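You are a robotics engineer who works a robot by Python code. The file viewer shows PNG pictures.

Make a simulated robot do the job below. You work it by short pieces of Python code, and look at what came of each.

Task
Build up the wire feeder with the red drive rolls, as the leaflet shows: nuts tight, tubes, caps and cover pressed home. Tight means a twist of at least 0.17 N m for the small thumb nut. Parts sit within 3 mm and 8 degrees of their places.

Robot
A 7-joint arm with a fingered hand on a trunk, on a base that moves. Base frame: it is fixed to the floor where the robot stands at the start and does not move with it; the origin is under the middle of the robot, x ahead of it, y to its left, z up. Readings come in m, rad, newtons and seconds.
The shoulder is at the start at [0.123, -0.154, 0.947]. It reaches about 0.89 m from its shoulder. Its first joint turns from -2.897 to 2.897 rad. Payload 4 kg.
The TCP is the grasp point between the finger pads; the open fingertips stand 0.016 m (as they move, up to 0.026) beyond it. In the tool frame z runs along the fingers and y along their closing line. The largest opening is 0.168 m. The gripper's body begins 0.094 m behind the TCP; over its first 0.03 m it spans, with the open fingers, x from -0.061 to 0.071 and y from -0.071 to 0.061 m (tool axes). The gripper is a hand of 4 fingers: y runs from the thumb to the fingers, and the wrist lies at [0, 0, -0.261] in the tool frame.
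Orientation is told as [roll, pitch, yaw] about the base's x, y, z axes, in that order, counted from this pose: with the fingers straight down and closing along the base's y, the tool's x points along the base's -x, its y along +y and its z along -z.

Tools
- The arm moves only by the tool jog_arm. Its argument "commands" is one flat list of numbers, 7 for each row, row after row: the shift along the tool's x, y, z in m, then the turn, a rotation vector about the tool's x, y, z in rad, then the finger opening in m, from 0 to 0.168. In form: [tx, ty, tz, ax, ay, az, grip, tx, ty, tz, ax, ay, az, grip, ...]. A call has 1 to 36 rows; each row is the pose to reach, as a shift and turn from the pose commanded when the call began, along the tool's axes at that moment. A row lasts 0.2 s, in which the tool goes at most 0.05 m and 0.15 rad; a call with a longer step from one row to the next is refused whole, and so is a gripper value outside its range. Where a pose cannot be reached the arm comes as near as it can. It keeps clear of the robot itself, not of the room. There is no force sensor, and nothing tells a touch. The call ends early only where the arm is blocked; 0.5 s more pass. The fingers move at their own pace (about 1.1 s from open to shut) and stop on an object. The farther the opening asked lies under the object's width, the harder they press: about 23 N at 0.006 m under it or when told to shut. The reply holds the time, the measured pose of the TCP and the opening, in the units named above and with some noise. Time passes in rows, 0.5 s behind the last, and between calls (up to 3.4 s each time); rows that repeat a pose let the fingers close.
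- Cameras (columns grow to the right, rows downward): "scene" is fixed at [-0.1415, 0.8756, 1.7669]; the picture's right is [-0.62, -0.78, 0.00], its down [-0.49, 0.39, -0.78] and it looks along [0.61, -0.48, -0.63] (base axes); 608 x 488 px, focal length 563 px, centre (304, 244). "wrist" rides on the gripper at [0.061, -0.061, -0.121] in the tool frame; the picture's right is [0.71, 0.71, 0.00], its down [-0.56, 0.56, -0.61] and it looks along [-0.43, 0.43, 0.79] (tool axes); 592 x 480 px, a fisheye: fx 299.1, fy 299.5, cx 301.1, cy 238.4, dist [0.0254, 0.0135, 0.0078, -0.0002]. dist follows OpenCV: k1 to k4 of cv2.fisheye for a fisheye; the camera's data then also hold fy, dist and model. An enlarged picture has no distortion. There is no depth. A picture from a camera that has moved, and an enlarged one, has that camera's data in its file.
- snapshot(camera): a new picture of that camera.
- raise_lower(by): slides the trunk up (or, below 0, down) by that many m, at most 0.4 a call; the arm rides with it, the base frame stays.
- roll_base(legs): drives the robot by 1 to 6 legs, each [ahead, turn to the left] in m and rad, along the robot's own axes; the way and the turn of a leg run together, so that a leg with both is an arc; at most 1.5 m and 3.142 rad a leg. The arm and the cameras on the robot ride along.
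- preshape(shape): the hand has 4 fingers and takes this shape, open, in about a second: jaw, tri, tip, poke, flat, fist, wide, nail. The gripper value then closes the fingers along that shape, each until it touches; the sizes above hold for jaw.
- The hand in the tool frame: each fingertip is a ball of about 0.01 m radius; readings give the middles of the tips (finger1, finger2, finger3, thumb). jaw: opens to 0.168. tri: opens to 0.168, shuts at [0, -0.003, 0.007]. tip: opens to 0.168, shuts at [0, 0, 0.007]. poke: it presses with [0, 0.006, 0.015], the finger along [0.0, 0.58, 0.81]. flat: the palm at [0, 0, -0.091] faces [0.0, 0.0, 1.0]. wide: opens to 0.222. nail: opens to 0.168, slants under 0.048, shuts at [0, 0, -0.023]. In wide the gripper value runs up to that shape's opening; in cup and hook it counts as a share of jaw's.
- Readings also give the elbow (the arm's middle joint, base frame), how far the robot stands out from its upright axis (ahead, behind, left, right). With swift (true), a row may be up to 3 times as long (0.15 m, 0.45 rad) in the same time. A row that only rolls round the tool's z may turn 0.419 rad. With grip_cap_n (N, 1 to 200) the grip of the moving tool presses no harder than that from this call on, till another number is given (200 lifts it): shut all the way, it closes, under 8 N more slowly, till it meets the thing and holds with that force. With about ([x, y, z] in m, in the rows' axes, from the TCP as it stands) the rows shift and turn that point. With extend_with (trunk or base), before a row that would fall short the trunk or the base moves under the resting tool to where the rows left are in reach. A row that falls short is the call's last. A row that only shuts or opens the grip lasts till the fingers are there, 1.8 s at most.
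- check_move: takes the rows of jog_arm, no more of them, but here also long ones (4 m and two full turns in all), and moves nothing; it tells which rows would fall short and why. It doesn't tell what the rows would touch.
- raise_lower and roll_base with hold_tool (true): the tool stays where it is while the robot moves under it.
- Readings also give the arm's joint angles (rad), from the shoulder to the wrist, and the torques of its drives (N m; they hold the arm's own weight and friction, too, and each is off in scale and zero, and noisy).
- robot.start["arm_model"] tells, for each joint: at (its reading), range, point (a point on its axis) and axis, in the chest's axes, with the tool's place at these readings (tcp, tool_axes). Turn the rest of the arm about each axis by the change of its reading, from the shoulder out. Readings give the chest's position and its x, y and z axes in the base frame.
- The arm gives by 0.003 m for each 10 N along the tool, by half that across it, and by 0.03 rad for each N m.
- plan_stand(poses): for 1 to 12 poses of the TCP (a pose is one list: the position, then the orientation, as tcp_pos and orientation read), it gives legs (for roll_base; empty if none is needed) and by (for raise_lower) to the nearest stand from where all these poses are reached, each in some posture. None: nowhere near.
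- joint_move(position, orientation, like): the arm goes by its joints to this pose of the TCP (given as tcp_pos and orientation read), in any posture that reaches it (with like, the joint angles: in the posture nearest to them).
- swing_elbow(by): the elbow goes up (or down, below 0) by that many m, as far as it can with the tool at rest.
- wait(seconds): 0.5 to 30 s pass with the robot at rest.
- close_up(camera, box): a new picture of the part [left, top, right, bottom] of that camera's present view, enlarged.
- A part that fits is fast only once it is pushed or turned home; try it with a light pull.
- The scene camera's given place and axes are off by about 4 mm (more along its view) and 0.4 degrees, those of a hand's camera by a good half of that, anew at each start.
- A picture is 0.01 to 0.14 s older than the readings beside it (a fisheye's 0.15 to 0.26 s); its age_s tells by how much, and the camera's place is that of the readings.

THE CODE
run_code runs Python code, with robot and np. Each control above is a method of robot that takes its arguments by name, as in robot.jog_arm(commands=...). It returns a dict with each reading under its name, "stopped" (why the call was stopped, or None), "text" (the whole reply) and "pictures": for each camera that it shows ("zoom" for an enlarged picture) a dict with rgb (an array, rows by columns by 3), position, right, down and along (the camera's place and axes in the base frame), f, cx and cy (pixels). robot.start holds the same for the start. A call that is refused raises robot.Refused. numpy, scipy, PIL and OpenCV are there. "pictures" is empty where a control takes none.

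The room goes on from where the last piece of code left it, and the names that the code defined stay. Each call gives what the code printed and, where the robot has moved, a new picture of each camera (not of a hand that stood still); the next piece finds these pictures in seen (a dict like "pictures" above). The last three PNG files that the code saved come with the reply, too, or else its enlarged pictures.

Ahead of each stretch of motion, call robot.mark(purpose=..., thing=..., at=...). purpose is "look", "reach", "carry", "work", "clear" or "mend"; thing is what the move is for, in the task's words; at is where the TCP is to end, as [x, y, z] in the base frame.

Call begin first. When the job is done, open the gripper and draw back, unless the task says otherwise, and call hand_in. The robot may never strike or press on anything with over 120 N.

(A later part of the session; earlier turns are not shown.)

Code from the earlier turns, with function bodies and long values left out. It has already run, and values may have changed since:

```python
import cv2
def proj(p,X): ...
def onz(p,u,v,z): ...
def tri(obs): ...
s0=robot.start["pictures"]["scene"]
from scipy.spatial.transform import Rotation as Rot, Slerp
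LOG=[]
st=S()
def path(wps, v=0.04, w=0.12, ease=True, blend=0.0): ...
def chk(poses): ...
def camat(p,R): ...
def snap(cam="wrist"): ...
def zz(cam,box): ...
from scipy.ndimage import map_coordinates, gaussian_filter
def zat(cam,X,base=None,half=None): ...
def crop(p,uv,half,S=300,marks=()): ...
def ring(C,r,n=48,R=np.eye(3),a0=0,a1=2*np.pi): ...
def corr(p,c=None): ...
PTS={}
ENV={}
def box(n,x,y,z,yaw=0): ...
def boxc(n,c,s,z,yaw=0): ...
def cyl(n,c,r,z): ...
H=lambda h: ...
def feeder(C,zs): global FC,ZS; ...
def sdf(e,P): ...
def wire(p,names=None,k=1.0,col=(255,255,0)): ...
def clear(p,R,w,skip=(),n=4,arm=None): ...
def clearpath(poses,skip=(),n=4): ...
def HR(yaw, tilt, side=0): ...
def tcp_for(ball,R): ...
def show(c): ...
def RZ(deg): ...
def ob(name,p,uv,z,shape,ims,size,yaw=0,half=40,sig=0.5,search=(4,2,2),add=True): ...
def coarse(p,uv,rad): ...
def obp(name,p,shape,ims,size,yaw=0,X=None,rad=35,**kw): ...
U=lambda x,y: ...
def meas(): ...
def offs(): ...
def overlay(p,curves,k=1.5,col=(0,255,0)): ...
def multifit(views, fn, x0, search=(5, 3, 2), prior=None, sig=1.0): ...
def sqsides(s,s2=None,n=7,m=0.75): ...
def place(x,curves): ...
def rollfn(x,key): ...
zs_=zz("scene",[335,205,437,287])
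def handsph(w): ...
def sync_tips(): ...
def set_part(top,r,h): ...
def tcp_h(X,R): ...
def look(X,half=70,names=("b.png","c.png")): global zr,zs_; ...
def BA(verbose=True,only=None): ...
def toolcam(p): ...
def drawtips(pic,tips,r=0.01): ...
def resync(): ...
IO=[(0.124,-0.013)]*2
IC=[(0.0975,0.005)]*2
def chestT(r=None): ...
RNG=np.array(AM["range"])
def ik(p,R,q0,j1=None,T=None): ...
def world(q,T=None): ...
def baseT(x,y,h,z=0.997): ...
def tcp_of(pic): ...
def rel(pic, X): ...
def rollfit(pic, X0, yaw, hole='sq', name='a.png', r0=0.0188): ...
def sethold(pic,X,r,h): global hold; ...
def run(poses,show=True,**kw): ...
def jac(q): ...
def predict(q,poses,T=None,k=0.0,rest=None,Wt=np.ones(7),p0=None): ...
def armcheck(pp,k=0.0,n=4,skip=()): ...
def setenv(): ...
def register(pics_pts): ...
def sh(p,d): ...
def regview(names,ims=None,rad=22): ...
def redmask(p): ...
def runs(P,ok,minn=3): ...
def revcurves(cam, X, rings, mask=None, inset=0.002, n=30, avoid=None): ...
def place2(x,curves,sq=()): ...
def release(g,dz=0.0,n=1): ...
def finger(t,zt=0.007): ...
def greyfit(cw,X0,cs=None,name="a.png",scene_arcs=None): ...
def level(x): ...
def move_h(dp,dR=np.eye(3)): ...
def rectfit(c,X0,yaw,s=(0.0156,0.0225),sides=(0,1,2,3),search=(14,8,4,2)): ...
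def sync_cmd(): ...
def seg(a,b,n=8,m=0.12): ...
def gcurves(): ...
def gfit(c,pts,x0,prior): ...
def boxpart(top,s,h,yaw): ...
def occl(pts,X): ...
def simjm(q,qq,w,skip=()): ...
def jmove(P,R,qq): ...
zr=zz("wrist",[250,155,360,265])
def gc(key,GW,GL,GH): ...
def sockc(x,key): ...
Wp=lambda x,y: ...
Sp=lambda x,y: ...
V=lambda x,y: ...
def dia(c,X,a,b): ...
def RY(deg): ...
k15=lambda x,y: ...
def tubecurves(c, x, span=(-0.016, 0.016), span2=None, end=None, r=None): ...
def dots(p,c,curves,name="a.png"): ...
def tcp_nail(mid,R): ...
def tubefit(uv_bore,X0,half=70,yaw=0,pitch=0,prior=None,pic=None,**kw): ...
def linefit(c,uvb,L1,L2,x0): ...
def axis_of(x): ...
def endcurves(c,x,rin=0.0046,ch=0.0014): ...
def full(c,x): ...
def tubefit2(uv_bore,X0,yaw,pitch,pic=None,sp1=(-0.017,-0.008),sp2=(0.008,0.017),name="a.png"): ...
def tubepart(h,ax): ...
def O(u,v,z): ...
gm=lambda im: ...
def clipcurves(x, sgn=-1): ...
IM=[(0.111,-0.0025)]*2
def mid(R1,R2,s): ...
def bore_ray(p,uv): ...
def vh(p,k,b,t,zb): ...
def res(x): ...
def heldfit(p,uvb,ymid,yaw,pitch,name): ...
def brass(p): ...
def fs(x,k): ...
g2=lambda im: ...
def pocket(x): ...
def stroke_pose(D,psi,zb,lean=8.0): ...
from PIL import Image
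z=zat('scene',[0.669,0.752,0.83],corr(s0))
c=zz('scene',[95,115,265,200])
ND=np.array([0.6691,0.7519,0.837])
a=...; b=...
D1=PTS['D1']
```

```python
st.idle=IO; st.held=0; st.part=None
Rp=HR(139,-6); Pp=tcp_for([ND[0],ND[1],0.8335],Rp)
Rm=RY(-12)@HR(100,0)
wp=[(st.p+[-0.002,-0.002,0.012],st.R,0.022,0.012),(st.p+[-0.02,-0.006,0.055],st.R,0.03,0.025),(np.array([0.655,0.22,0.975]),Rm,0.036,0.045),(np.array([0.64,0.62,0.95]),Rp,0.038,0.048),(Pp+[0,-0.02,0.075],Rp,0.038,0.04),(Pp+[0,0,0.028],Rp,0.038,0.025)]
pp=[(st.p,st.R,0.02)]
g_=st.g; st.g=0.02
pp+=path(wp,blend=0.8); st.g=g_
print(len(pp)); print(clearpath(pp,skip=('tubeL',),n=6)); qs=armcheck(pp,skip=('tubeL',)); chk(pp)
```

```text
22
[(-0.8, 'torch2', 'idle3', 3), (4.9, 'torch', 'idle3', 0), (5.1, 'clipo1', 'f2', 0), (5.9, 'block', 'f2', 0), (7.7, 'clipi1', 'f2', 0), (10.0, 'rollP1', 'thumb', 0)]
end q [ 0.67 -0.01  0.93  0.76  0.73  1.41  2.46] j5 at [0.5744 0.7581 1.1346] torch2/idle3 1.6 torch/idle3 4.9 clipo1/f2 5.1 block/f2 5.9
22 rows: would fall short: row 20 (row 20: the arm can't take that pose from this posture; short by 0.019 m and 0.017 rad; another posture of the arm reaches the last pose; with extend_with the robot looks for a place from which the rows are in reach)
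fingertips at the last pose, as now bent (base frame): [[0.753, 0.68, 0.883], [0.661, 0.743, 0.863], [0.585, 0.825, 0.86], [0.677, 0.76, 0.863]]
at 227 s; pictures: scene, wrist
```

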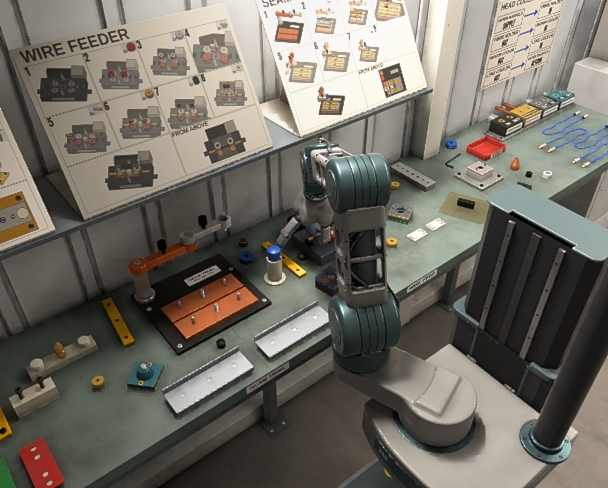

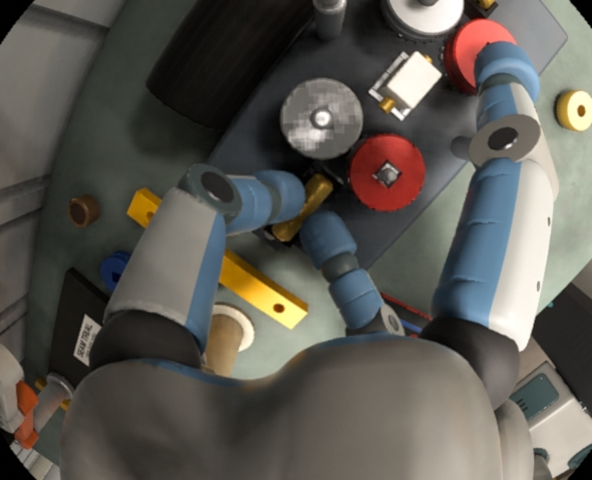

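```python
print(RNG); q=np.array(st.last['joint angles']); print(q); print(world(q)[2]); print(st.last['robot x, y, heading'],st.last['trunk travel left (down, up)'],st.last['stands out'])
for qq in qs[::2]: print(np.round(qq,2))
print(world(qs[-1])[2])
```

```text
[[-2.8623  2.8623]
 [-2.3562  2.3562]
 [-1.4661  2.0595]
 [ 0.0349  2.5656]
 [-1.4661  1.4661]
 [-2.0071  2.0071]
 [-3.002   3.002 ]]
[1.241 0.742 0.197 1.908 0.079 0.759 2.793]
[[0.1909 0.2809 0.8372]
 [0.3484 0.3329 0.9172]
 [0.3484 0.3329 0.997 ]
 [0.4273 0.2973 1.2471]
 [0.61   0.2149 1.1704]
 [0.6662 0.1831 1.1324]
 [0.6819 0.1717 1.0651]]
[0.1904, 0.2194, 1.561] [-0.481, 0.109] [0.264, 0.255, 0.267, 0.588]
[1.24 0.74 0.2  1.91 0.08 0.76 2.79]
[1.25 0.75 0.15 1.89 0.08 0.83 2.78]
[1.25 0.77 0.02 1.9  0.04 0.95 2.74]
[ 1.24  0.79 -0.13  1.97 -0.17  1.1   2.7 ]
[ 1.1   0.73 -0.19  2.   -0.1   1.15  2.68]
[ 0.92  0.61 -0.14  1.97  0.05  1.16  2.67]
[ 0.77  0.48 -0.01  1.86  0.18  1.19  2.67]
[0.68 0.33 0.17 1.66 0.31 1.25 2.64]
[0.64 0.19 0.41 1.37 0.44 1.33 2.58]
[ 0.73 -0.06  0.73  0.94  0.75  1.43  2.42]
[ 0.81 -0.18  0.86  0.85  0.68  1.4   2.55]
[[0.1909 0.2809 0.8372]
 [0.2958 0.4094 0.9172]
 [0.2958 0.4094 0.997 ]
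 [0.4406 0.5906 1.1246]
 [0.5744 0.7581 1.1346]
 [0.6479 0.7702 1.1278]
 [0.6535 0.7655 1.0582]]
at 227 s; pictures: none, as the robot has not moved
```

```python
for psi in range(266,330,6):
    R=HR(psi,-6); p=tcp_for([ND[0],ND[1],0.8335],R)
    st.idle=IO; a=clear(p,R,0.040,skip=('nutD','bench'),n=2)
    st.idle=IM; b=clear(p,R,0.025,skip=('nutD','bench'),n=2)
    q,e=ik(p,R,np.array([0.5,0.5,0.8,1.0,0.0,1.2,0.8]))
    print(psi,show(a),'|',show(b),np.round(q,2),round(e,4))
st.idle=IO
Rp=HR(278,-6); Pp=tcp_for([ND[0],ND[1],0.8335],Rp)
wp=[(st.p+[-0.002,-0.006,0.012],st.R,0.022,0.012),(st.p+[-0.02,-0.014,0.06],st.R,0.03,0.025),(np.array([0.665,0.20,0.985]),RY(-11)@HR(115,0),0.036,0.04),(np.array([0.63,0.45,0.975]),RY(-5)@HR(205,0),0.038,0.048),(Pp+[-0.008,-0.05,0.085],HR(270,-6),0.038,0.04),(Pp+[0,0,0.03],Rp,0.038,0.025)]
pp=[(st.p,st.R,0.02)]
g_=st.g; st.g=0.02
pp+=path(wp,w=0.145,blend=0.8); st.g=g_
print(len(pp)); print(clearpath(pp,skip=('tubeL',),n=6)); qs=armcheck(pp,skip=('tubeL',)); chk(pp)
```

```text
266 beige/idle1 5.0 teal/idle3 14.6 | teal/idle3 1.9 beige/idle1 5.8 [ 0.47  0.48  0.81  1.07 -0.22  1.19  0.88] 0.0
272 beige/idle1 17.6 beige2/f2 19.7 | teal/idle3 9.2 beige/idle1 17.1 [ 0.49  0.47  0.82  1.06 -0.25  1.2   0.8 ] 0.0
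278 beige2/f2 19.7 teal/thumb 21.8 | teal/idle3 15.9 beige2/f2 24.3 [ 0.5   0.45  0.83  1.04 -0.27  1.22  0.72] 0.0
284 teal/thumb 18.4 beige2/f2 20.4 | teal/thumb 20.6 beige2/f2 24.9 [ 0.52  0.44  0.84  1.02 -0.3   1.23  0.64] 0.0
290 teal/thumb 15.2 beige2/f2 21.8 | teal/thumb 18.0 beige2/f2 26.2 [ 0.54  0.42  0.85  1.   -0.33  1.25  0.56] 0.0
296 teal/thumb 12.2 beige2/f2 23.9 | teal/thumb 15.7 shelf/wrist 24.7 [ 0.56  0.4   0.86  0.98 -0.36  1.27  0.49] 0.0
302 teal/thumb 9.5 tealc/thumb 19.9 | teal/thumb 13.9 tealc/thumb 20.4 [ 0.57  0.39  0.88  0.95 -0.39  1.29  0.41] 0.0
308 teal/thumb 7.5 tealc/thumb 15.3 | teal/thumb 12.6 tealc/thumb 16.2 [ 0.59  0.37  0.9   0.92 -0.42  1.31  0.34] 0.0
314 teal/thumb 6.5 tealc/thumb 11.4 | teal/thumb 11.9 tealc/thumb 12.9 [ 0.61  0.34  0.91  0.89 -0.46  1.33  0.28] 0.0
320 teal/thumb 6.5 tealc/thumb 8.7 | tealc/thumb 10.7 teal/thumb 12.0 [ 0.64  0.31  0.94  0.85 -0.5   1.36  0.22] 0.0
326 teal/thumb 7.2 tealc/thumb 7.2 | tealc/thumb 9.6 teal/thumb 12.6 [ 0.68  0.27  0.96  0.81 -0.55  1.38  0.18] 0.0
31
[(1.8, 'shelf', 'cam', 9), (4.8, 'torch2', 'idle3', 3), (4.9, 'torch', 'idle3', 0), (5.1, 'clipo1', 'f2', 0), (5.9, 'block', 'f2', 0), (7.7, 'clipi1', 'f2', 0)]
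end q [ 0.83  0.02  0.75  1.07 -0.29  1.25  0.84] j5 at [0.6338 0.6628 1.1475] shelf/cam 1.8 torch/idle3 4.9 clipo1/f2 5.1 block/f2 5.9
31 rows: would fall short: row 27, 28, 29, 30, 31 (row 27: joint 7 at its end (1 is at the shoulder); short by 0.016 m and 2.915 rad; another posture of the arm reaches the last pose; with extend_with the robot looks for a place from which the rows are in reach)
fingertips at the last pose, as now bent (base frame): [[0.654, 0.861, 0.885], [0.681, 0.754, 0.865], [0.685, 0.642, 0.862], [0.659, 0.751, 0.865]]
at 227 s; pictures: scene, wrist
```

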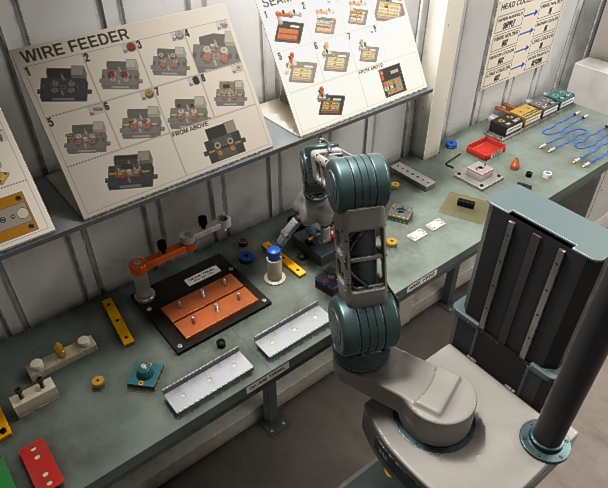

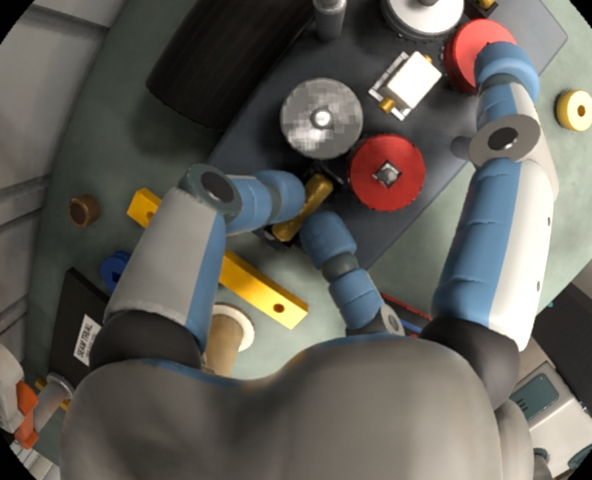

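```python
def rows(poses):
    c=[]; prev=np.zeros(3)
    for p,R,g in poses:
        v=Rot.from_matrix(st.R.T@R).as_rotvec(); a=np.linalg.norm(v)
        if a>1e-6:
            v2=v*(a-2*np.pi)/a
            if np.linalg.norm(v2-prev)<np.linalg.norm(v-prev): v=v2
        prev=v
        c+=list(st.R.T@(p-st.p))+list(v)+[float(g)]
    return [float(x) for x in c]
Rp=HR(280,-6); Pp=tcp_for([ND[0],ND[1],0.8335],Rp)
wp=[(st.p+[-0.002,-0.006,0.012],st.R,0.022,0.012),(st.p+[-0.025,-0.016,0.06],RZ(4)@st.R,0.03,0.025),(np.array([0.635,0.19,0.975]),RY(-11)@HR(118,0),0.036,0.04),(np.array([0.615,0.45,0.97]),RY(-5)@HR(205,0),0.038,0.048),(Pp+[-0.012,-0.05,0.085],HR(270,-6),0.040,0.04),(Pp+[0,0,0.03],Rp,0.040,0.025)]
pp=[(st.p,st.R,0.02)]
g_=st.g; st.g=0.02
pp+=path(wp,w=0.145,blend=0.8); st.g=g_
print(len(pp)); print(clearpath(pp,skip=('tubeL',),n=6)); qs=armcheck(pp,skip=('tubeL',)); chk(pp)
```

```text
31
[(1.8, 'torch2', 'idle3', 3), (4.9, 'torch', 'idle3', 0), (5.1, 'clipo1', 'f2', 0), (5.9, 'block', 'f2', 0), (7.7, 'clipi1', 'f2', 0), (9.7, 'shelf', 'wrist', 29)]
end q [ 0.83  0.03  0.75  1.06 -0.3   1.26  0.82] j5 at [0.6352 0.6626 1.1471] torch2/idle3 4.2 torch/idle3 4.9 clipo1/f2 5.1 block/f2 5.9
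31 rows: every row is in reach
fingertips at the last pose, as now bent (base frame): [[0.65, 0.861, 0.885], [0.681, 0.754, 0.865], [0.689, 0.642, 0.862], [0.659, 0.75, 0.865]]
at 227 s; pictures: scene, wrist
```

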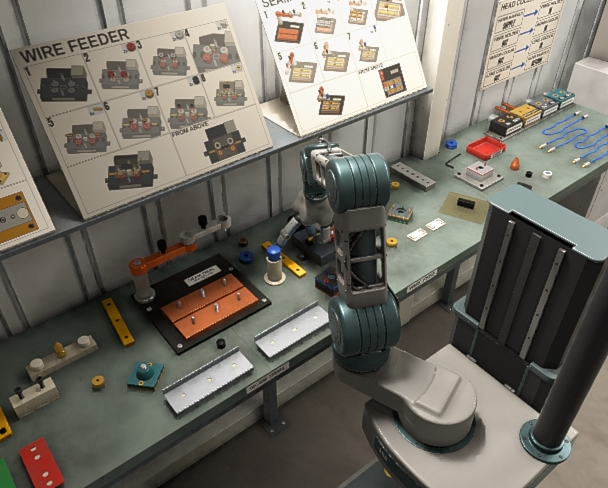

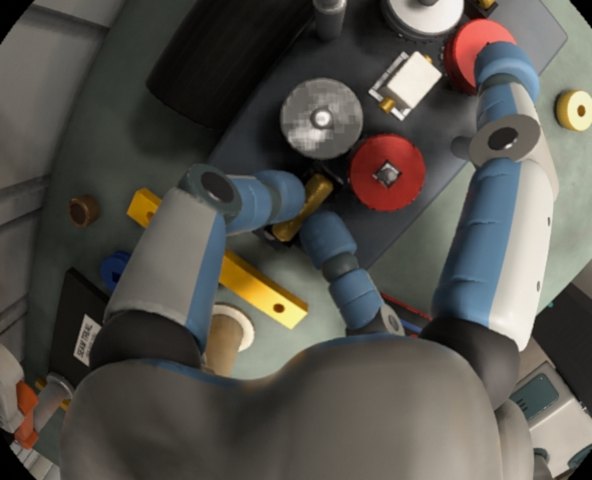

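```python
Rp=RY(-2)@HR(280,-6); Pp=tcp_for([ND[0],ND[1],0.8335],Rp)
wp=[(st.p+[-0.002,-0.007,0.012],st.R,0.022,0.012),(st.p+[-0.012,-0.02,0.062],st.R,0.03,0.025),(np.array([0.635,0.19,0.98]),RY(-11)@HR(118,0),0.036,0.04),(np.array([0.615,0.45,0.97]),RY(-5)@HR(205,0),0.038,0.048),(Pp+[-0.012,-0.05,0.085],RY(-2)@HR(270,-6),0.040,0.04),(Pp+[0,0,0.03],Rp,0.040,0.025)]
pp=[(st.p,st.R,0.02)]
g_=st.g; st.g=0.02
pp+=path(wp,w=0.145,blend=0.8); st.g=g_
c=clearpath(pp,skip=('tubeL',),n=6); print(len(pp),c)
if c[0][0]>3 and chk(pp):
    robot.mark(purpose="reach",thing="small thumb nut",at=[float(x) for x in Pp])
    r=run(pp,grip_cap_n=3); sync_tips()
    look(ND,60)
```

```text
31 [(4.9, 'torch', 'idle3', 0), (5.1, 'clipo1', 'f2', 0), (5.9, 'block', 'f2', 0), (6.3, 'torch2', 'idle3', 0), (7.7, 'clipi1', 'f2', 0), (9.9, 'rollP1', 'thumb', 1)]
31 rows: every row is in reach
fingertips at the last pose, as now bent (base frame): [[0.65, 0.861, 0.885], [0.681, 0.754, 0.865], [0.689, 0.642, 0.863], [0.659, 0.75, 0.864]]
stopped None | tcp [0.6696 0.7487 0.8721] rpy [0.035, 0.1, -1.392] w 0.0383 | err mm [ 0.6 -2.5  1.6] rot [ 0.001 -0.     0.001]
  q [0.815, 0.023, 0.702, 1.147, -0.194, 1.204, 0.73] tau [0.06, -0.48, -16.19, -7.31, 0.03, -0.23, -0.05] elbow [0.4614, 0.5226, 1.1754] chest [0.1902, 0.2209, 0.9963]
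  tips [[0.1242, -0.0001, -0.0125], [-0.0003, 0.0296, 0.0068], [-0.1242, 0.0003, -0.0116], [0.0002, -0.029, 0.0068]]
at 234 s; pictures: scene, wrist, b.png, c.png
```

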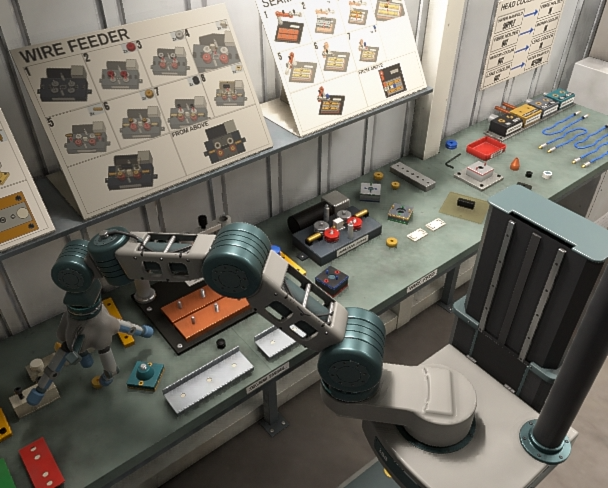

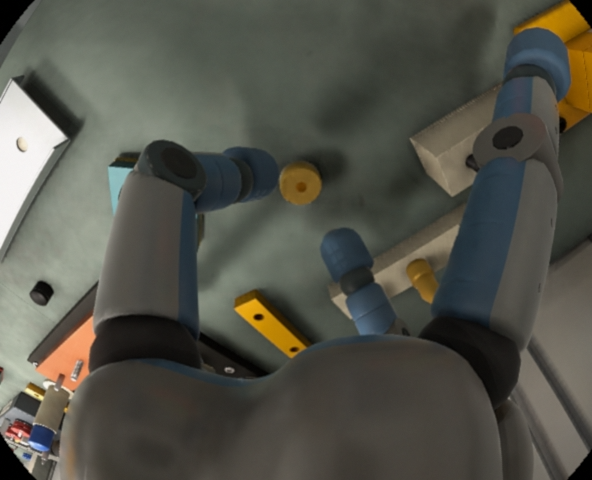

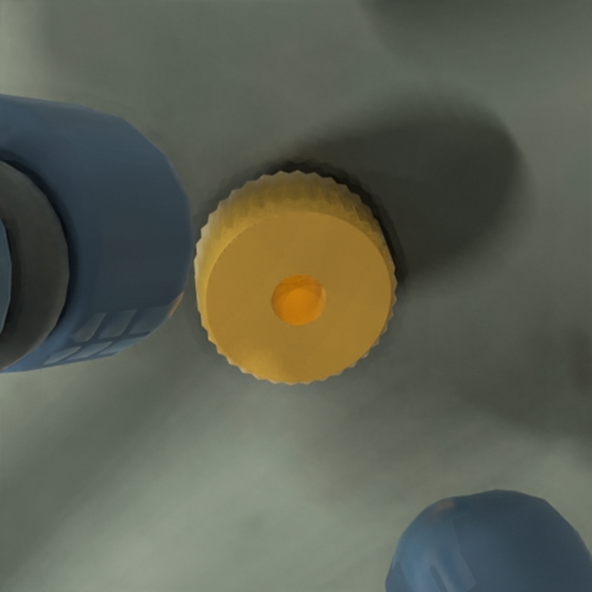

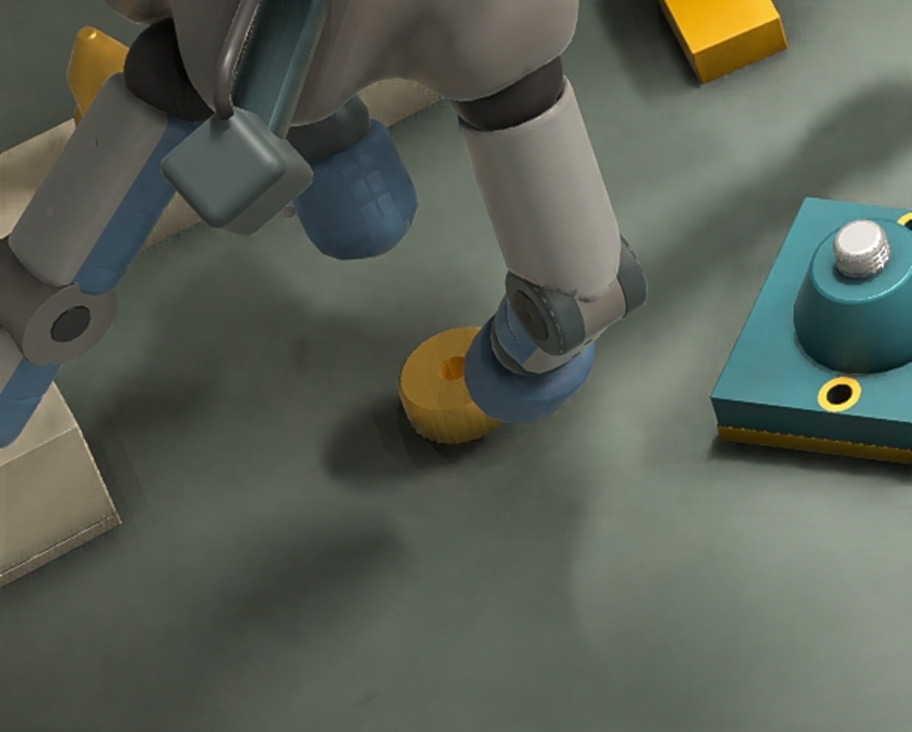

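```python
cw=corr(zr); zs0=corr(z)
def nutcurves(cam,X,r,rh,hb):
    return revcurves(cam,X,[(r,0,"far",80),(r,0,"near",60),(rh,0,"near",178),(r,-hb,"near",60)])
Xw=onz(cw,299,300,0.837); Xs=onz(zs0,445/1.5,350/1.5,0.837); print(Xw,Xs,tri([(cw,299,300),(zs0,445/1.5,350/1.5)]))
def fn(x,k):
    cam=[cw,zs0][k]; X=np.array([x[0],x[1],x[2]]) if k==0 else np.array([x[6],x[7],x[2]])
    return [c+X for c in nutcurves(cam,[Xw,Xs][k],x[3],x[4],x[5])]
x,e=multifit([(cw,0,0.5),(zs0,1,1)],fn,[Xw[0],Xw[1],0.837,0.012,0.0033,0.012,Xs[0],Xs[1]],search=(8,5,3),prior=[0,0,1e5,0,0,0,0,0],sig=1.5)
print(np.round(x,4),e)
im=np.hstack([overlay(cw,fn(x,0),1.0),crop(zs0,proj(zs0,Xs)[0],70,592,[(proj(zs0,c),(0,255,0)) for c in fn(x,1)])]); Image.fromarray(im).save('a.png')
zf=zat('scene',[0.7285,0.0566,0.875],corr(s0)); Image.fromarray(cv2.resize(zf['rgb'],None,fx=2,fy=2,interpolation=cv2.INTER_CUBIC)).save('b.png')
print('dv',st.p-tcp_of(zr)[0])
```

```text
[0.6682 0.753  0.837 ] [0.6686 0.7521 0.837 ] (array([0.6682, 0.7526, 0.8373]), [0.0004, 0.0004])
[0.6681 0.7528 0.837  0.0116 0.0033 0.0119 0.6687 0.7522] 0.2421061641287902
dv [-0.0001  0.003   0.0005]
at 234 s; pictures: a.png, b.png
```

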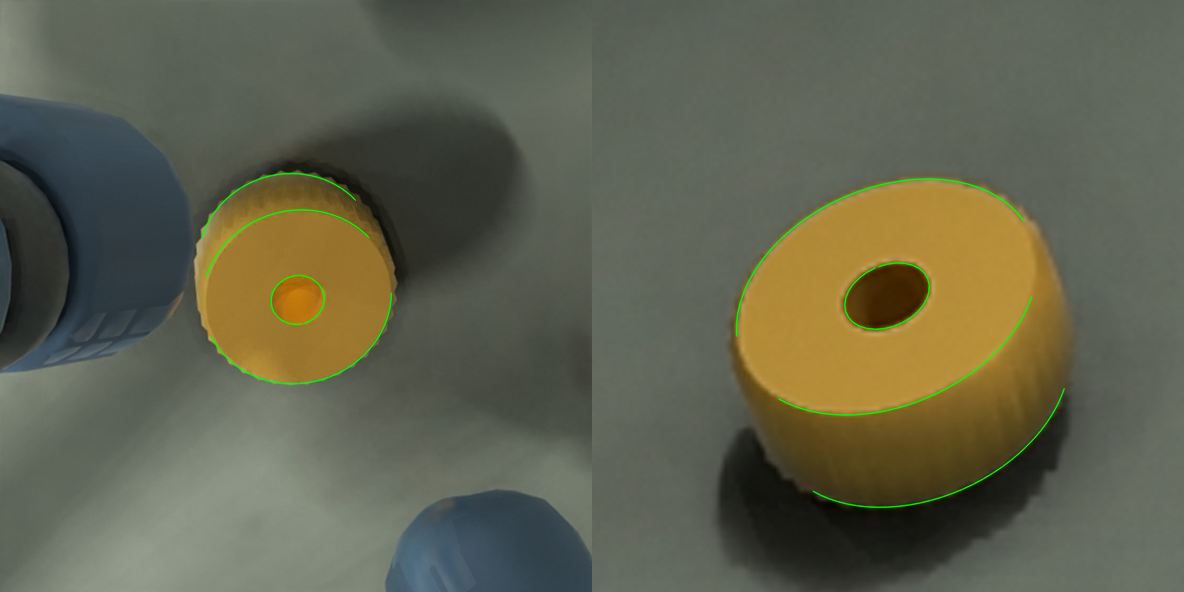

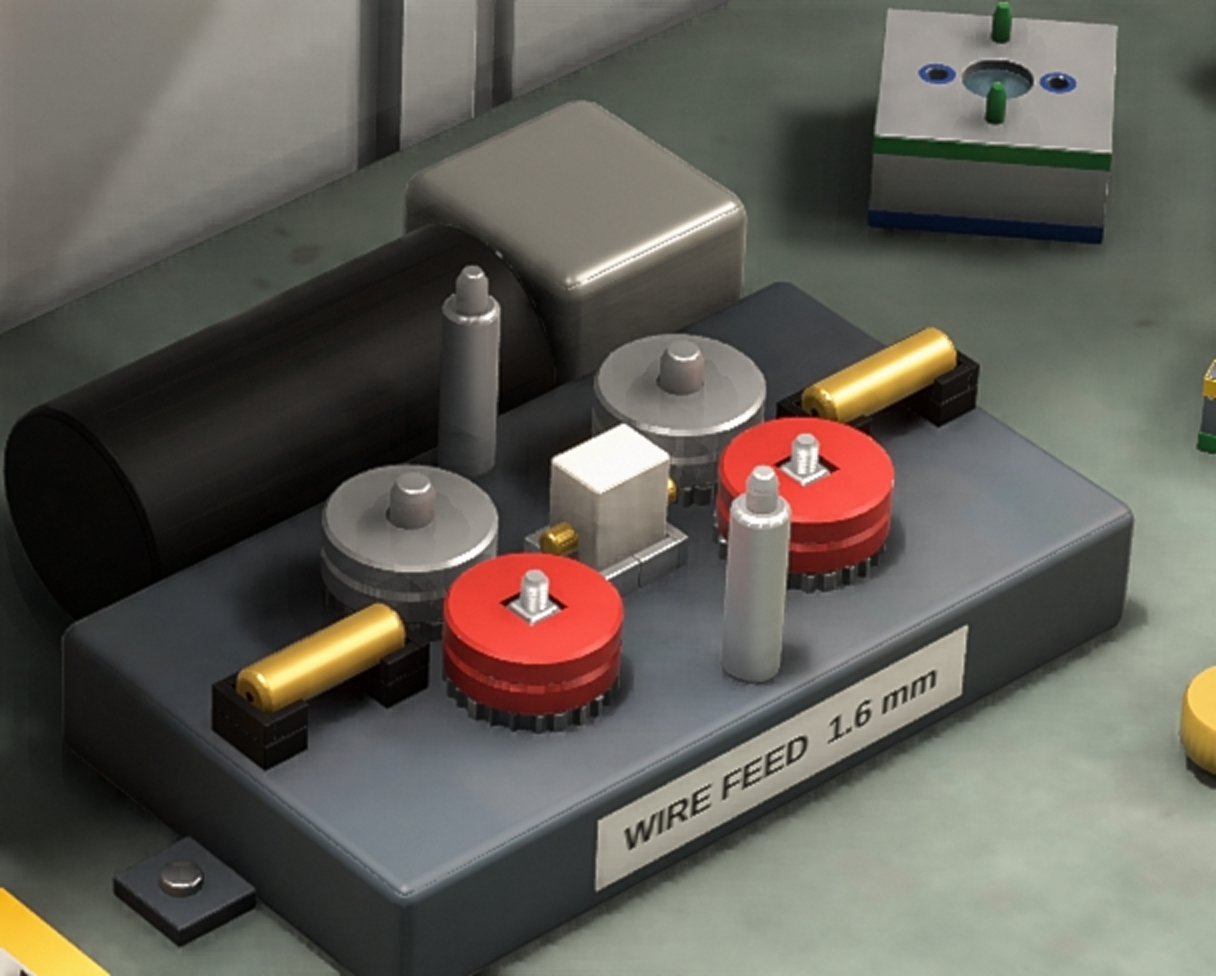

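```python
for i in range(3):
    p_=snap(); print(np.round((st.p-tcp_of(p_)[0])*1e3,2),p_.get('age_s'))
r_=robot.snapshot(camera='wrist'); print([k for k in r_.keys()])
p0_,R0_=st.p.copy(),st.R.copy(); sync_cmd()
```

```text
[-0.07  2.98  0.48] 0.187
[-0.07  2.98  0.48] 0.187
[-0.07  2.98  0.48] 0.187
['stopped', 'text', 'taken', 'pictures']
sync mm [0.1 0.1 0.3] [-0.0004  0.0037 -0.001 ] res 0.0008 meas-cmd [ 0.5 -2.6  1.4]
at 234 s; pictures: scene, wrist
```

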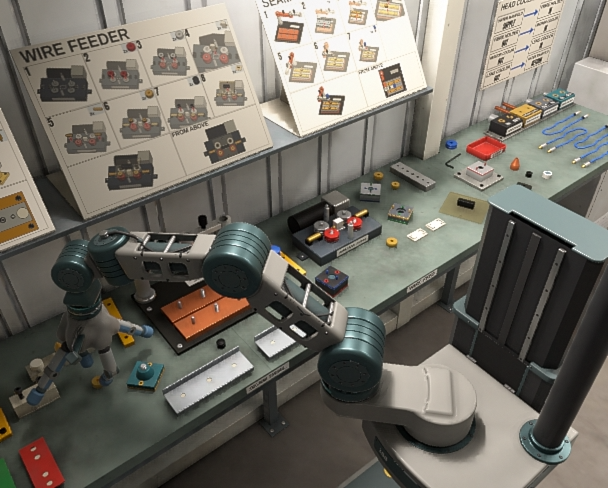

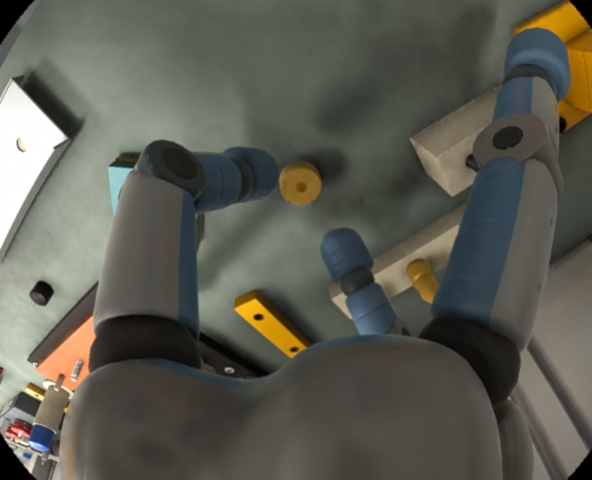

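```python
st.p,st.R=p0_,R0_
NDm=np.array([0.6683,0.7526,0.837])
Pg=tcp_for([NDm[0],NDm[1],0.8335],Rp)+np.array([0,0.002,0.0])
pp=path([(Pg+[0,0,0.008],Rp,0.038,0.015),(Pg,Rp,0.036,0.008)],blend=0.5)
print(len(pp),clearpath(pp))
r=run(pp); sync_tips(); look(NDm,60); print('dv',st.p-tcp_of(zr)[0])
def nutfit(cw,X0,cs=None,r=0.0116,name='a.png',zprior=1e5):
    uv=obp("h",cw,"ring",[],0.0033,X=X0,add=False,rad=40); X0=onz(cw,*uv,X0[2])
    CU=revcurves(cw,X0,[(r,0,"far",60),(r,0,"near",45),(0.0033,0,"near",178),(r,-0.012,"near",45)])
    x,e=multifit([(cw,0,0.5)],lambda x,k:[c+x for c in CU],X0,search=(6,4,2),prior=[0,0,zprior],sig=1.5)
    Image.fromarray(overlay(cw,[c+x for c in CU],1.0)).save(name); return x,e
X,e=nutfit(corr(zr),NDm); pv,Rv=tcp_of(zr); print(X,e,'in tool',Rv.T@(X-[0,0,0.0035]-pv))
```

```text
4 [(2.7, 'bench', 'thumb', 3), (5.2, 'nutD', 'f2', 3), (20.0, 'shelf', 'wrist', 0), (23.5, 'teal', 'thumb', 3)]
stopped None | tcp [0.6672 0.7542 0.8415] rpy [0.034, 0.104, -1.395] w 0.0361 | err mm [-1.   0.3  1. ] rot [ 0.005  0.001 -0.002]
  q [0.806, 0.021, 0.737, 1.194, -0.159, 1.122, 0.703] tau [0.59, -0.19, -15.91, -7.52, -0.03, -0.02, -0.07] elbow [0.4642, 0.5285, 1.1686] chest [0.1901, 0.2209, 0.9963]
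  tips [[0.1242, -0.0001, -0.0125], [0.0003, 0.0275, 0.0068], [-0.1242, 0.0003, -0.0116], [0.0005, -0.0271, 0.0078]]
dv [-0.0002  0.0012 -0.0009]
h [0.6696 0.7523 0.837 ] size 0.0034 yaw 0.0 e 0.05
[0.6695 0.7522 0.837 ] 0.34827069804765237 in tool [-0.0015  0.0008  0.0078]
at 236 s; pictures: scene, wrist, b.png, c.png, a.png
```

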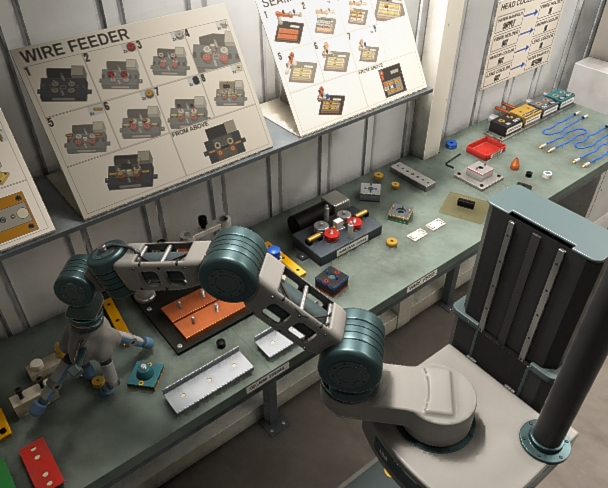

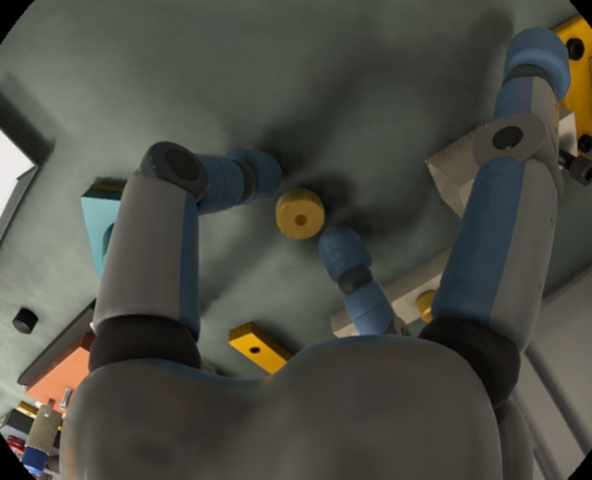

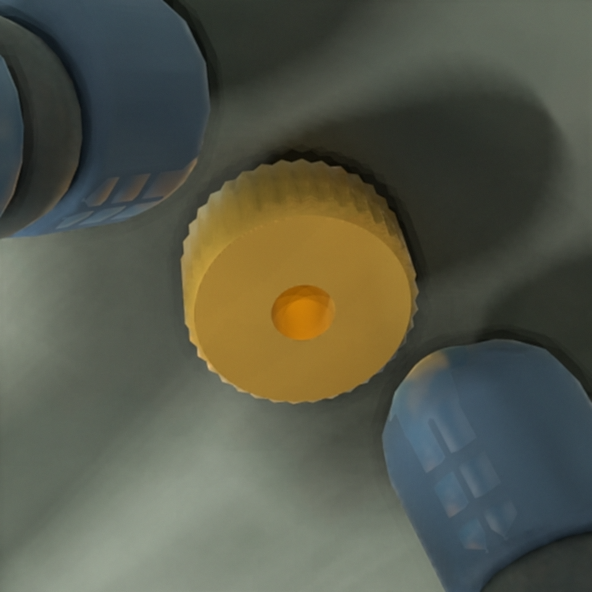

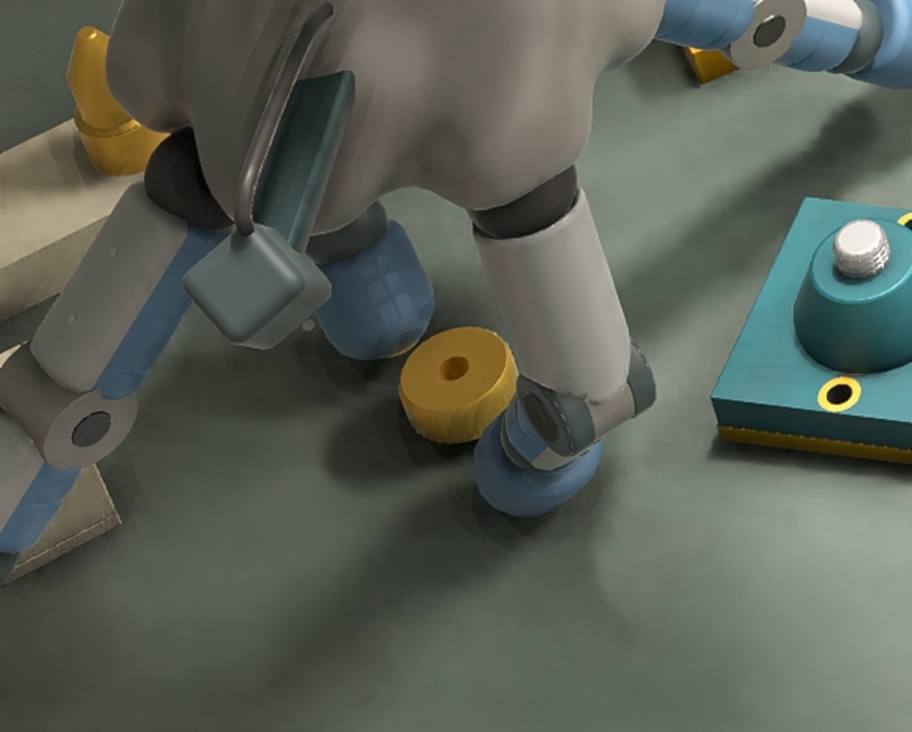

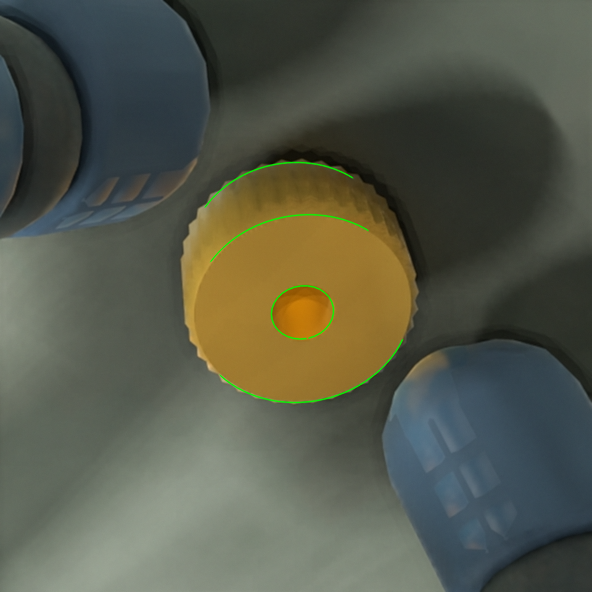

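```python
P=st.p+st.R@np.array([-0.0014,0.0006,0.0005]); R=st.R
pp=[(P,R,0.033),(P,R,0.033)]+[(P,R,0.0)]*4+[(P+[0,0,dz],R,0.0) for dz in (0.003,0.009,0.018,0.028,0.034)]
r=run(pp,grip_cap_n=3.5); sync_tips(); look(NDm+[0,0,0.034],60)
```

```text
stopped None | tcp [0.6694 0.753  0.873 ] rpy [0.034, 0.104, -1.395] w 0.0202 | err mm [ 0.4  0.3 -0.8] rot [ 0.005  0.001 -0.002]
  q [0.805, 0.031, 0.712, 1.121, -0.201, 1.218, 0.74] tau [0.78, -0.41, -16.45, -7.96, -0.14, -0.07, 0.02] elbow [0.4586, 0.5265, 1.1735] chest [0.1903, 0.221, 0.9963]
  tips [[0.1151, 0.0004, -0.0047], [-0.0007, 0.0203, 0.007], [-0.1088, -0.0005, -0.0009], [-0.0002, -0.0199, 0.0073]]
at 239 s; pictures: scene, wrist, b.png, c.png
```

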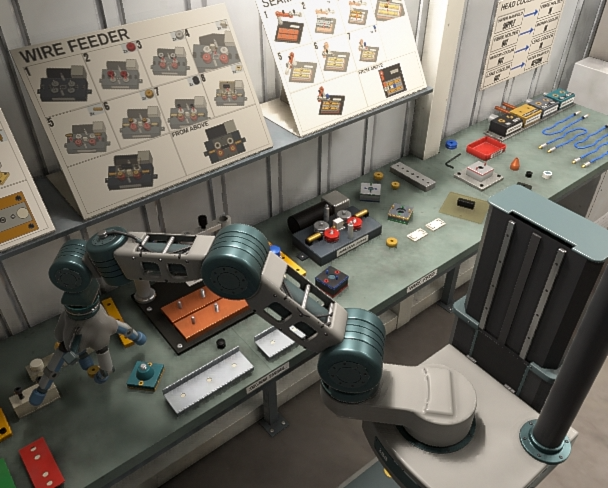

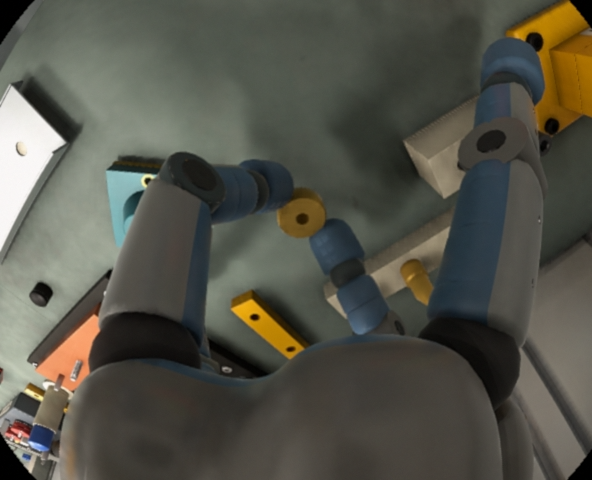

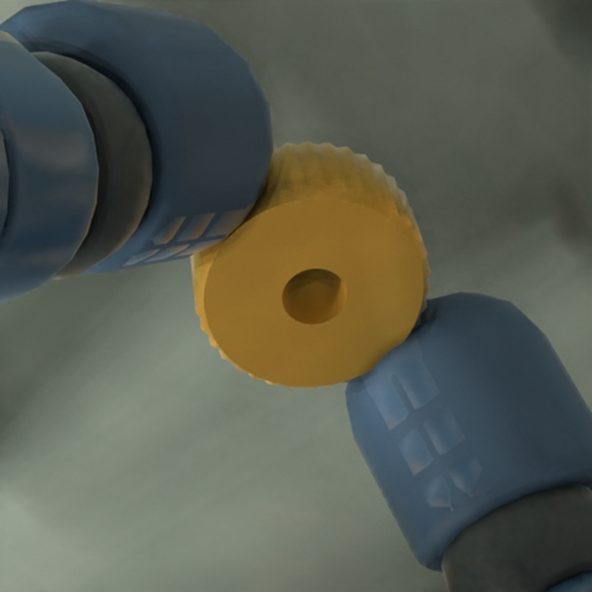

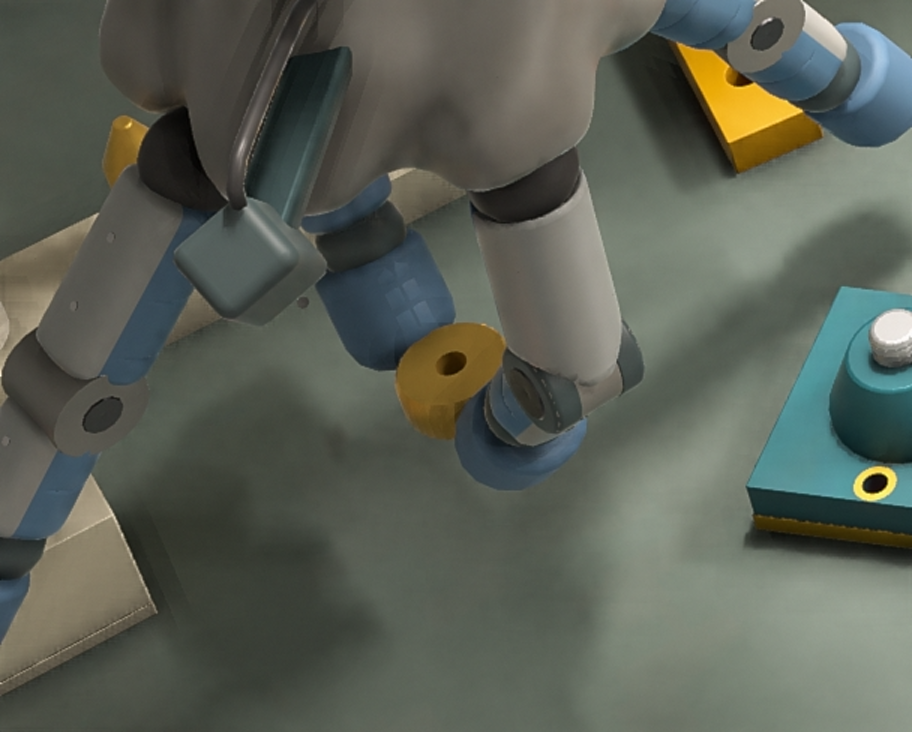

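```python
def nmask(p):
    a=p['rgb'].astype(float); a=np.stack([gaussian_filter(a[...,k],1.0) for k in range(3)],-1)
    return (a[...,0]>a[...,2]*1.35+4)&(a[...,1]>a[...,2]*1.1)&(a[...,1]>a[...,0]*0.55)&(a[...,0]>a[...,1]*1.06)
def nutfit5(cw,X0,cs=None,name='a.png',r=0.0116,prior=(0,0,0,1,1,0),off=False):
    uv=obp("h",cw,"ring",[],0.0033,X=X0,add=False,rad=40); X0=onz(cw,*uv,X0[2]); x=np.r_[X0,0,0,0]
    views=[(cw,0,0.5)]+([(cs,1,1)] if cs is not None else [])
    for it in range(2):
        CU=[]
        for c,k,_ in views:
            m=nmask(c)
            CU.append(revcurves(c,x[:3],[(r,0,"far",60),(r,0,"near",55),(r+0.0002,-0.012,"near",55)],mask=m,inset=0.0012)+[ring([0,0,0],0.00335,30)])
        fn=lambda x,k:place2(x,CU[k])
        x,e=multifit(views,fn,x,search=(8,5,3,2) if it==0 else (3,2),prior=list(prior[:5])+[10],sig=1.5)
    print("fit",x[:3],np.round(np.degrees(x[3:5]),1),round(e,2))
    im=overlay(cw,fn(x,0),1.0)
    if cs is not None: im=np.hstack([im,crop(cs,proj(cs,x[:3])[0],70,im.shape[0],[(proj(cs,c),(0,255,0)) for c in fn(x,1)])])
    Image.fromarray(im).save(name); return x
x1=nutfit5(corr(zr),NDm+[0,0,0.033]); x2=nutfit5(corr(zr),NDm+[0,0,0.033],corr(zs_),name='b.png')
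pv,Rv=tcp_of(zr)
for x in (x1,x2): print(Rv.T@(x[:3]-pv), np.round(np.degrees(Rv.T@Rot.from_rotvec([x[3],x[4],0]).apply([0,0,-1])),1))
```

```text
h [0.6696 0.7542 0.87  ] size 0.0034 yaw 0.0 e 0.05
fit [0.6699 0.7541 0.8695] [-0.  1.] 0.17
h [0.6696 0.7542 0.87  ] size 0.0034 yaw 0.0 e 0.05
fit [0.6699 0.754  0.8694] [-0.7  1.4] 0.34
[0.0005 0.0003 0.003 ] [-5.7 -3.1 56.9]
[0.0005 0.0003 0.0031] [-6.3 -3.6 56.8]
at 239 s; pictures: a.png, b.png
```

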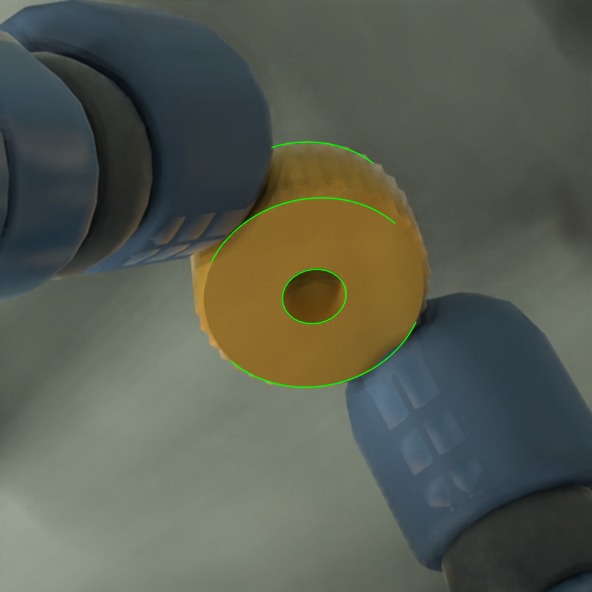

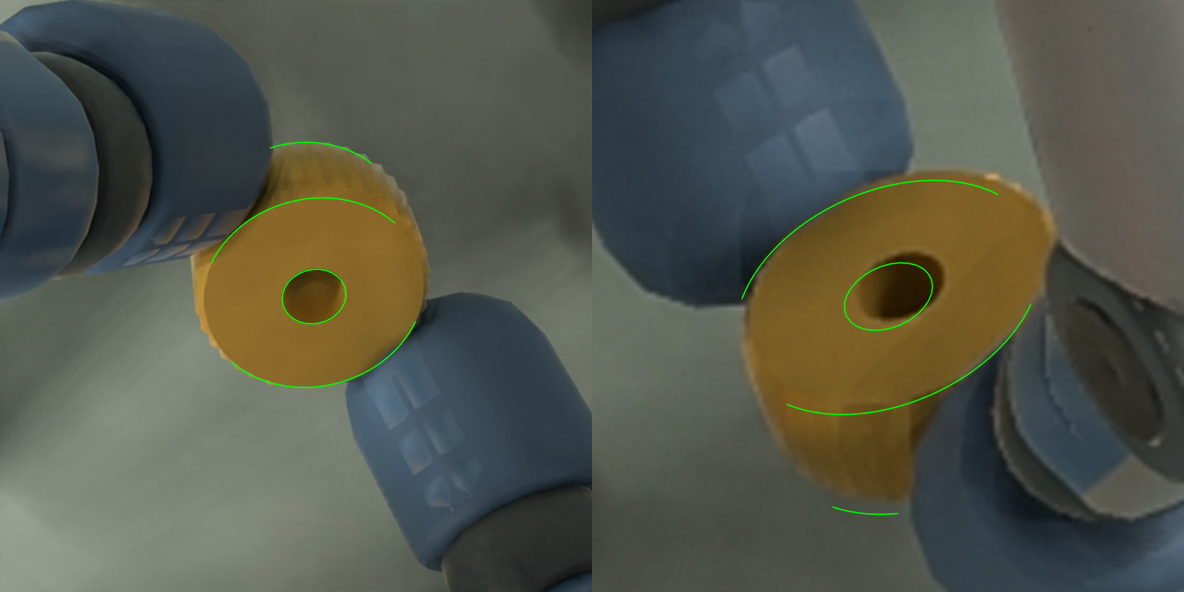

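```python
sethold(zr,x1[:3],0.012,0.0177); st.held=0.021
axt=Rv.T@Rot.from_rotvec([x1[3],x1[4],0]).apply([0,0,-1])   # the nut's down axis in the tool frame
def R_level(psi,axt,need=8.0):
    R=HR(psi,0); a=R@axt; v=np.cross(a,[0,0,-1]); R=Rot.from_rotvec(v/np.linalg.norm(v)*np.arcsin(np.linalg.norm(v))).as_matrix()@R
    lx=np.degrees(np.arcsin(R[0,2])); extra=max(0,need-lx)
    return RY(-extra)@R,extra
Rh,ex=R_level(240,axt); print(ex)
Ph=tcp_h([D1[0],D1[1],0.8827+0.0177+0.006],Rh)
st.idle=IC
wp=[(st.p+[-0.012,-0.03,0.055],st.R,0,0.03),(np.array([0.635,0.52,0.965]),RY(-3)@HR(268,-6),0,0.048),(np.array([0.645,0.20,0.975]),RY(-2)@Rh,0,0.048),(Ph+[-0.018,0.02,0.04],RY(-2)@Rh,0,0.035),(Ph,Rh,0,0.018)]
pp=path(wp,blend=0.9); c=clearpath(pp,skip=('nutD',),n=6); print(len(pp),c); qs=armcheck(pp,skip=('nutD',)); ok=chk(pp)
```

```text
hold [0.0005 0.0003 0.003 ]
2.4523924324740207
20 [(5.7, 'D1', 'part', 19), (7.4, 'shelf', 'wrist', 19), (9.6, 'leaf0', 'wrist', 19), (14.0, 'rollD1', 'part', 19), (16.5, 'P1', 'f2', 19), (16.6, 'guide', 'f2', 19)]
end q [ 1.7   0.42  0.2   1.78 -0.26  1.06  0.19] j5 at [0.6041 0.1    1.1958] D1/part 5.7 shelf/wrist 7.4 leaf0/wrist 9.6 rollD1/part 14.0
20 rows: every row is in reach
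fingertips at the last pose, as now bent (base frame): [[0.763, 0.195, 0.928], [0.725, 0.086, 0.904], [0.654, 0.002, 0.897], [0.691, 0.107, 0.901]]
at 239 s; pictures: scene, wrist
```

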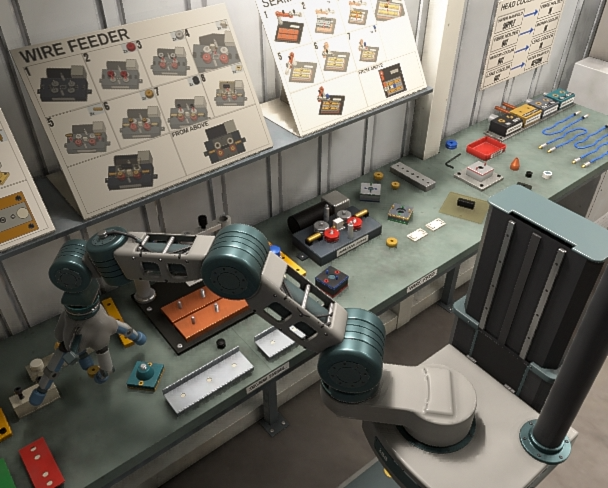

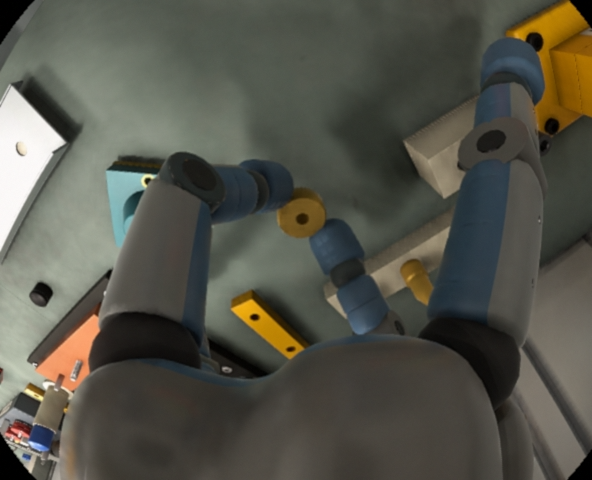

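```python
robot.mark(purpose="carry",thing="small thumb nut",at=[float(x) for x in tcp_h([D1[0],D1[1],0.894],Rh)])
ENV.pop('nutD',None)
r=run(pp,grip_cap_n=6); sync_tips(); look([D1[0],D1[1],0.897],70)
```

```text
stopped None | tcp [0.7085 0.0953 0.9086] rpy [0.093, 0.124, -2.088] w 0.0195 | err mm [ 1.6 -0.6 -0.7] rot [ 0.002 -0.003 -0.001]
  q [1.742, 0.365, 0.188, 1.799, -0.257, 1.051, 0.204] tau [0.01, -0.06, -10.88, -7.06, -0.05, -0.26, -0.04] elbow [0.4261, 0.2081, 1.2458] chest [0.1902, 0.2208, 0.9966]
  tips [[0.0979, 0.0004, 0.0052], [-0.0004, 0.0194, 0.0058], [-0.0987, -0.0002, 0.0053], [0.0001, -0.0182, 0.007]]
at 244 s; pictures: scene, wrist, b.png, c.png
```

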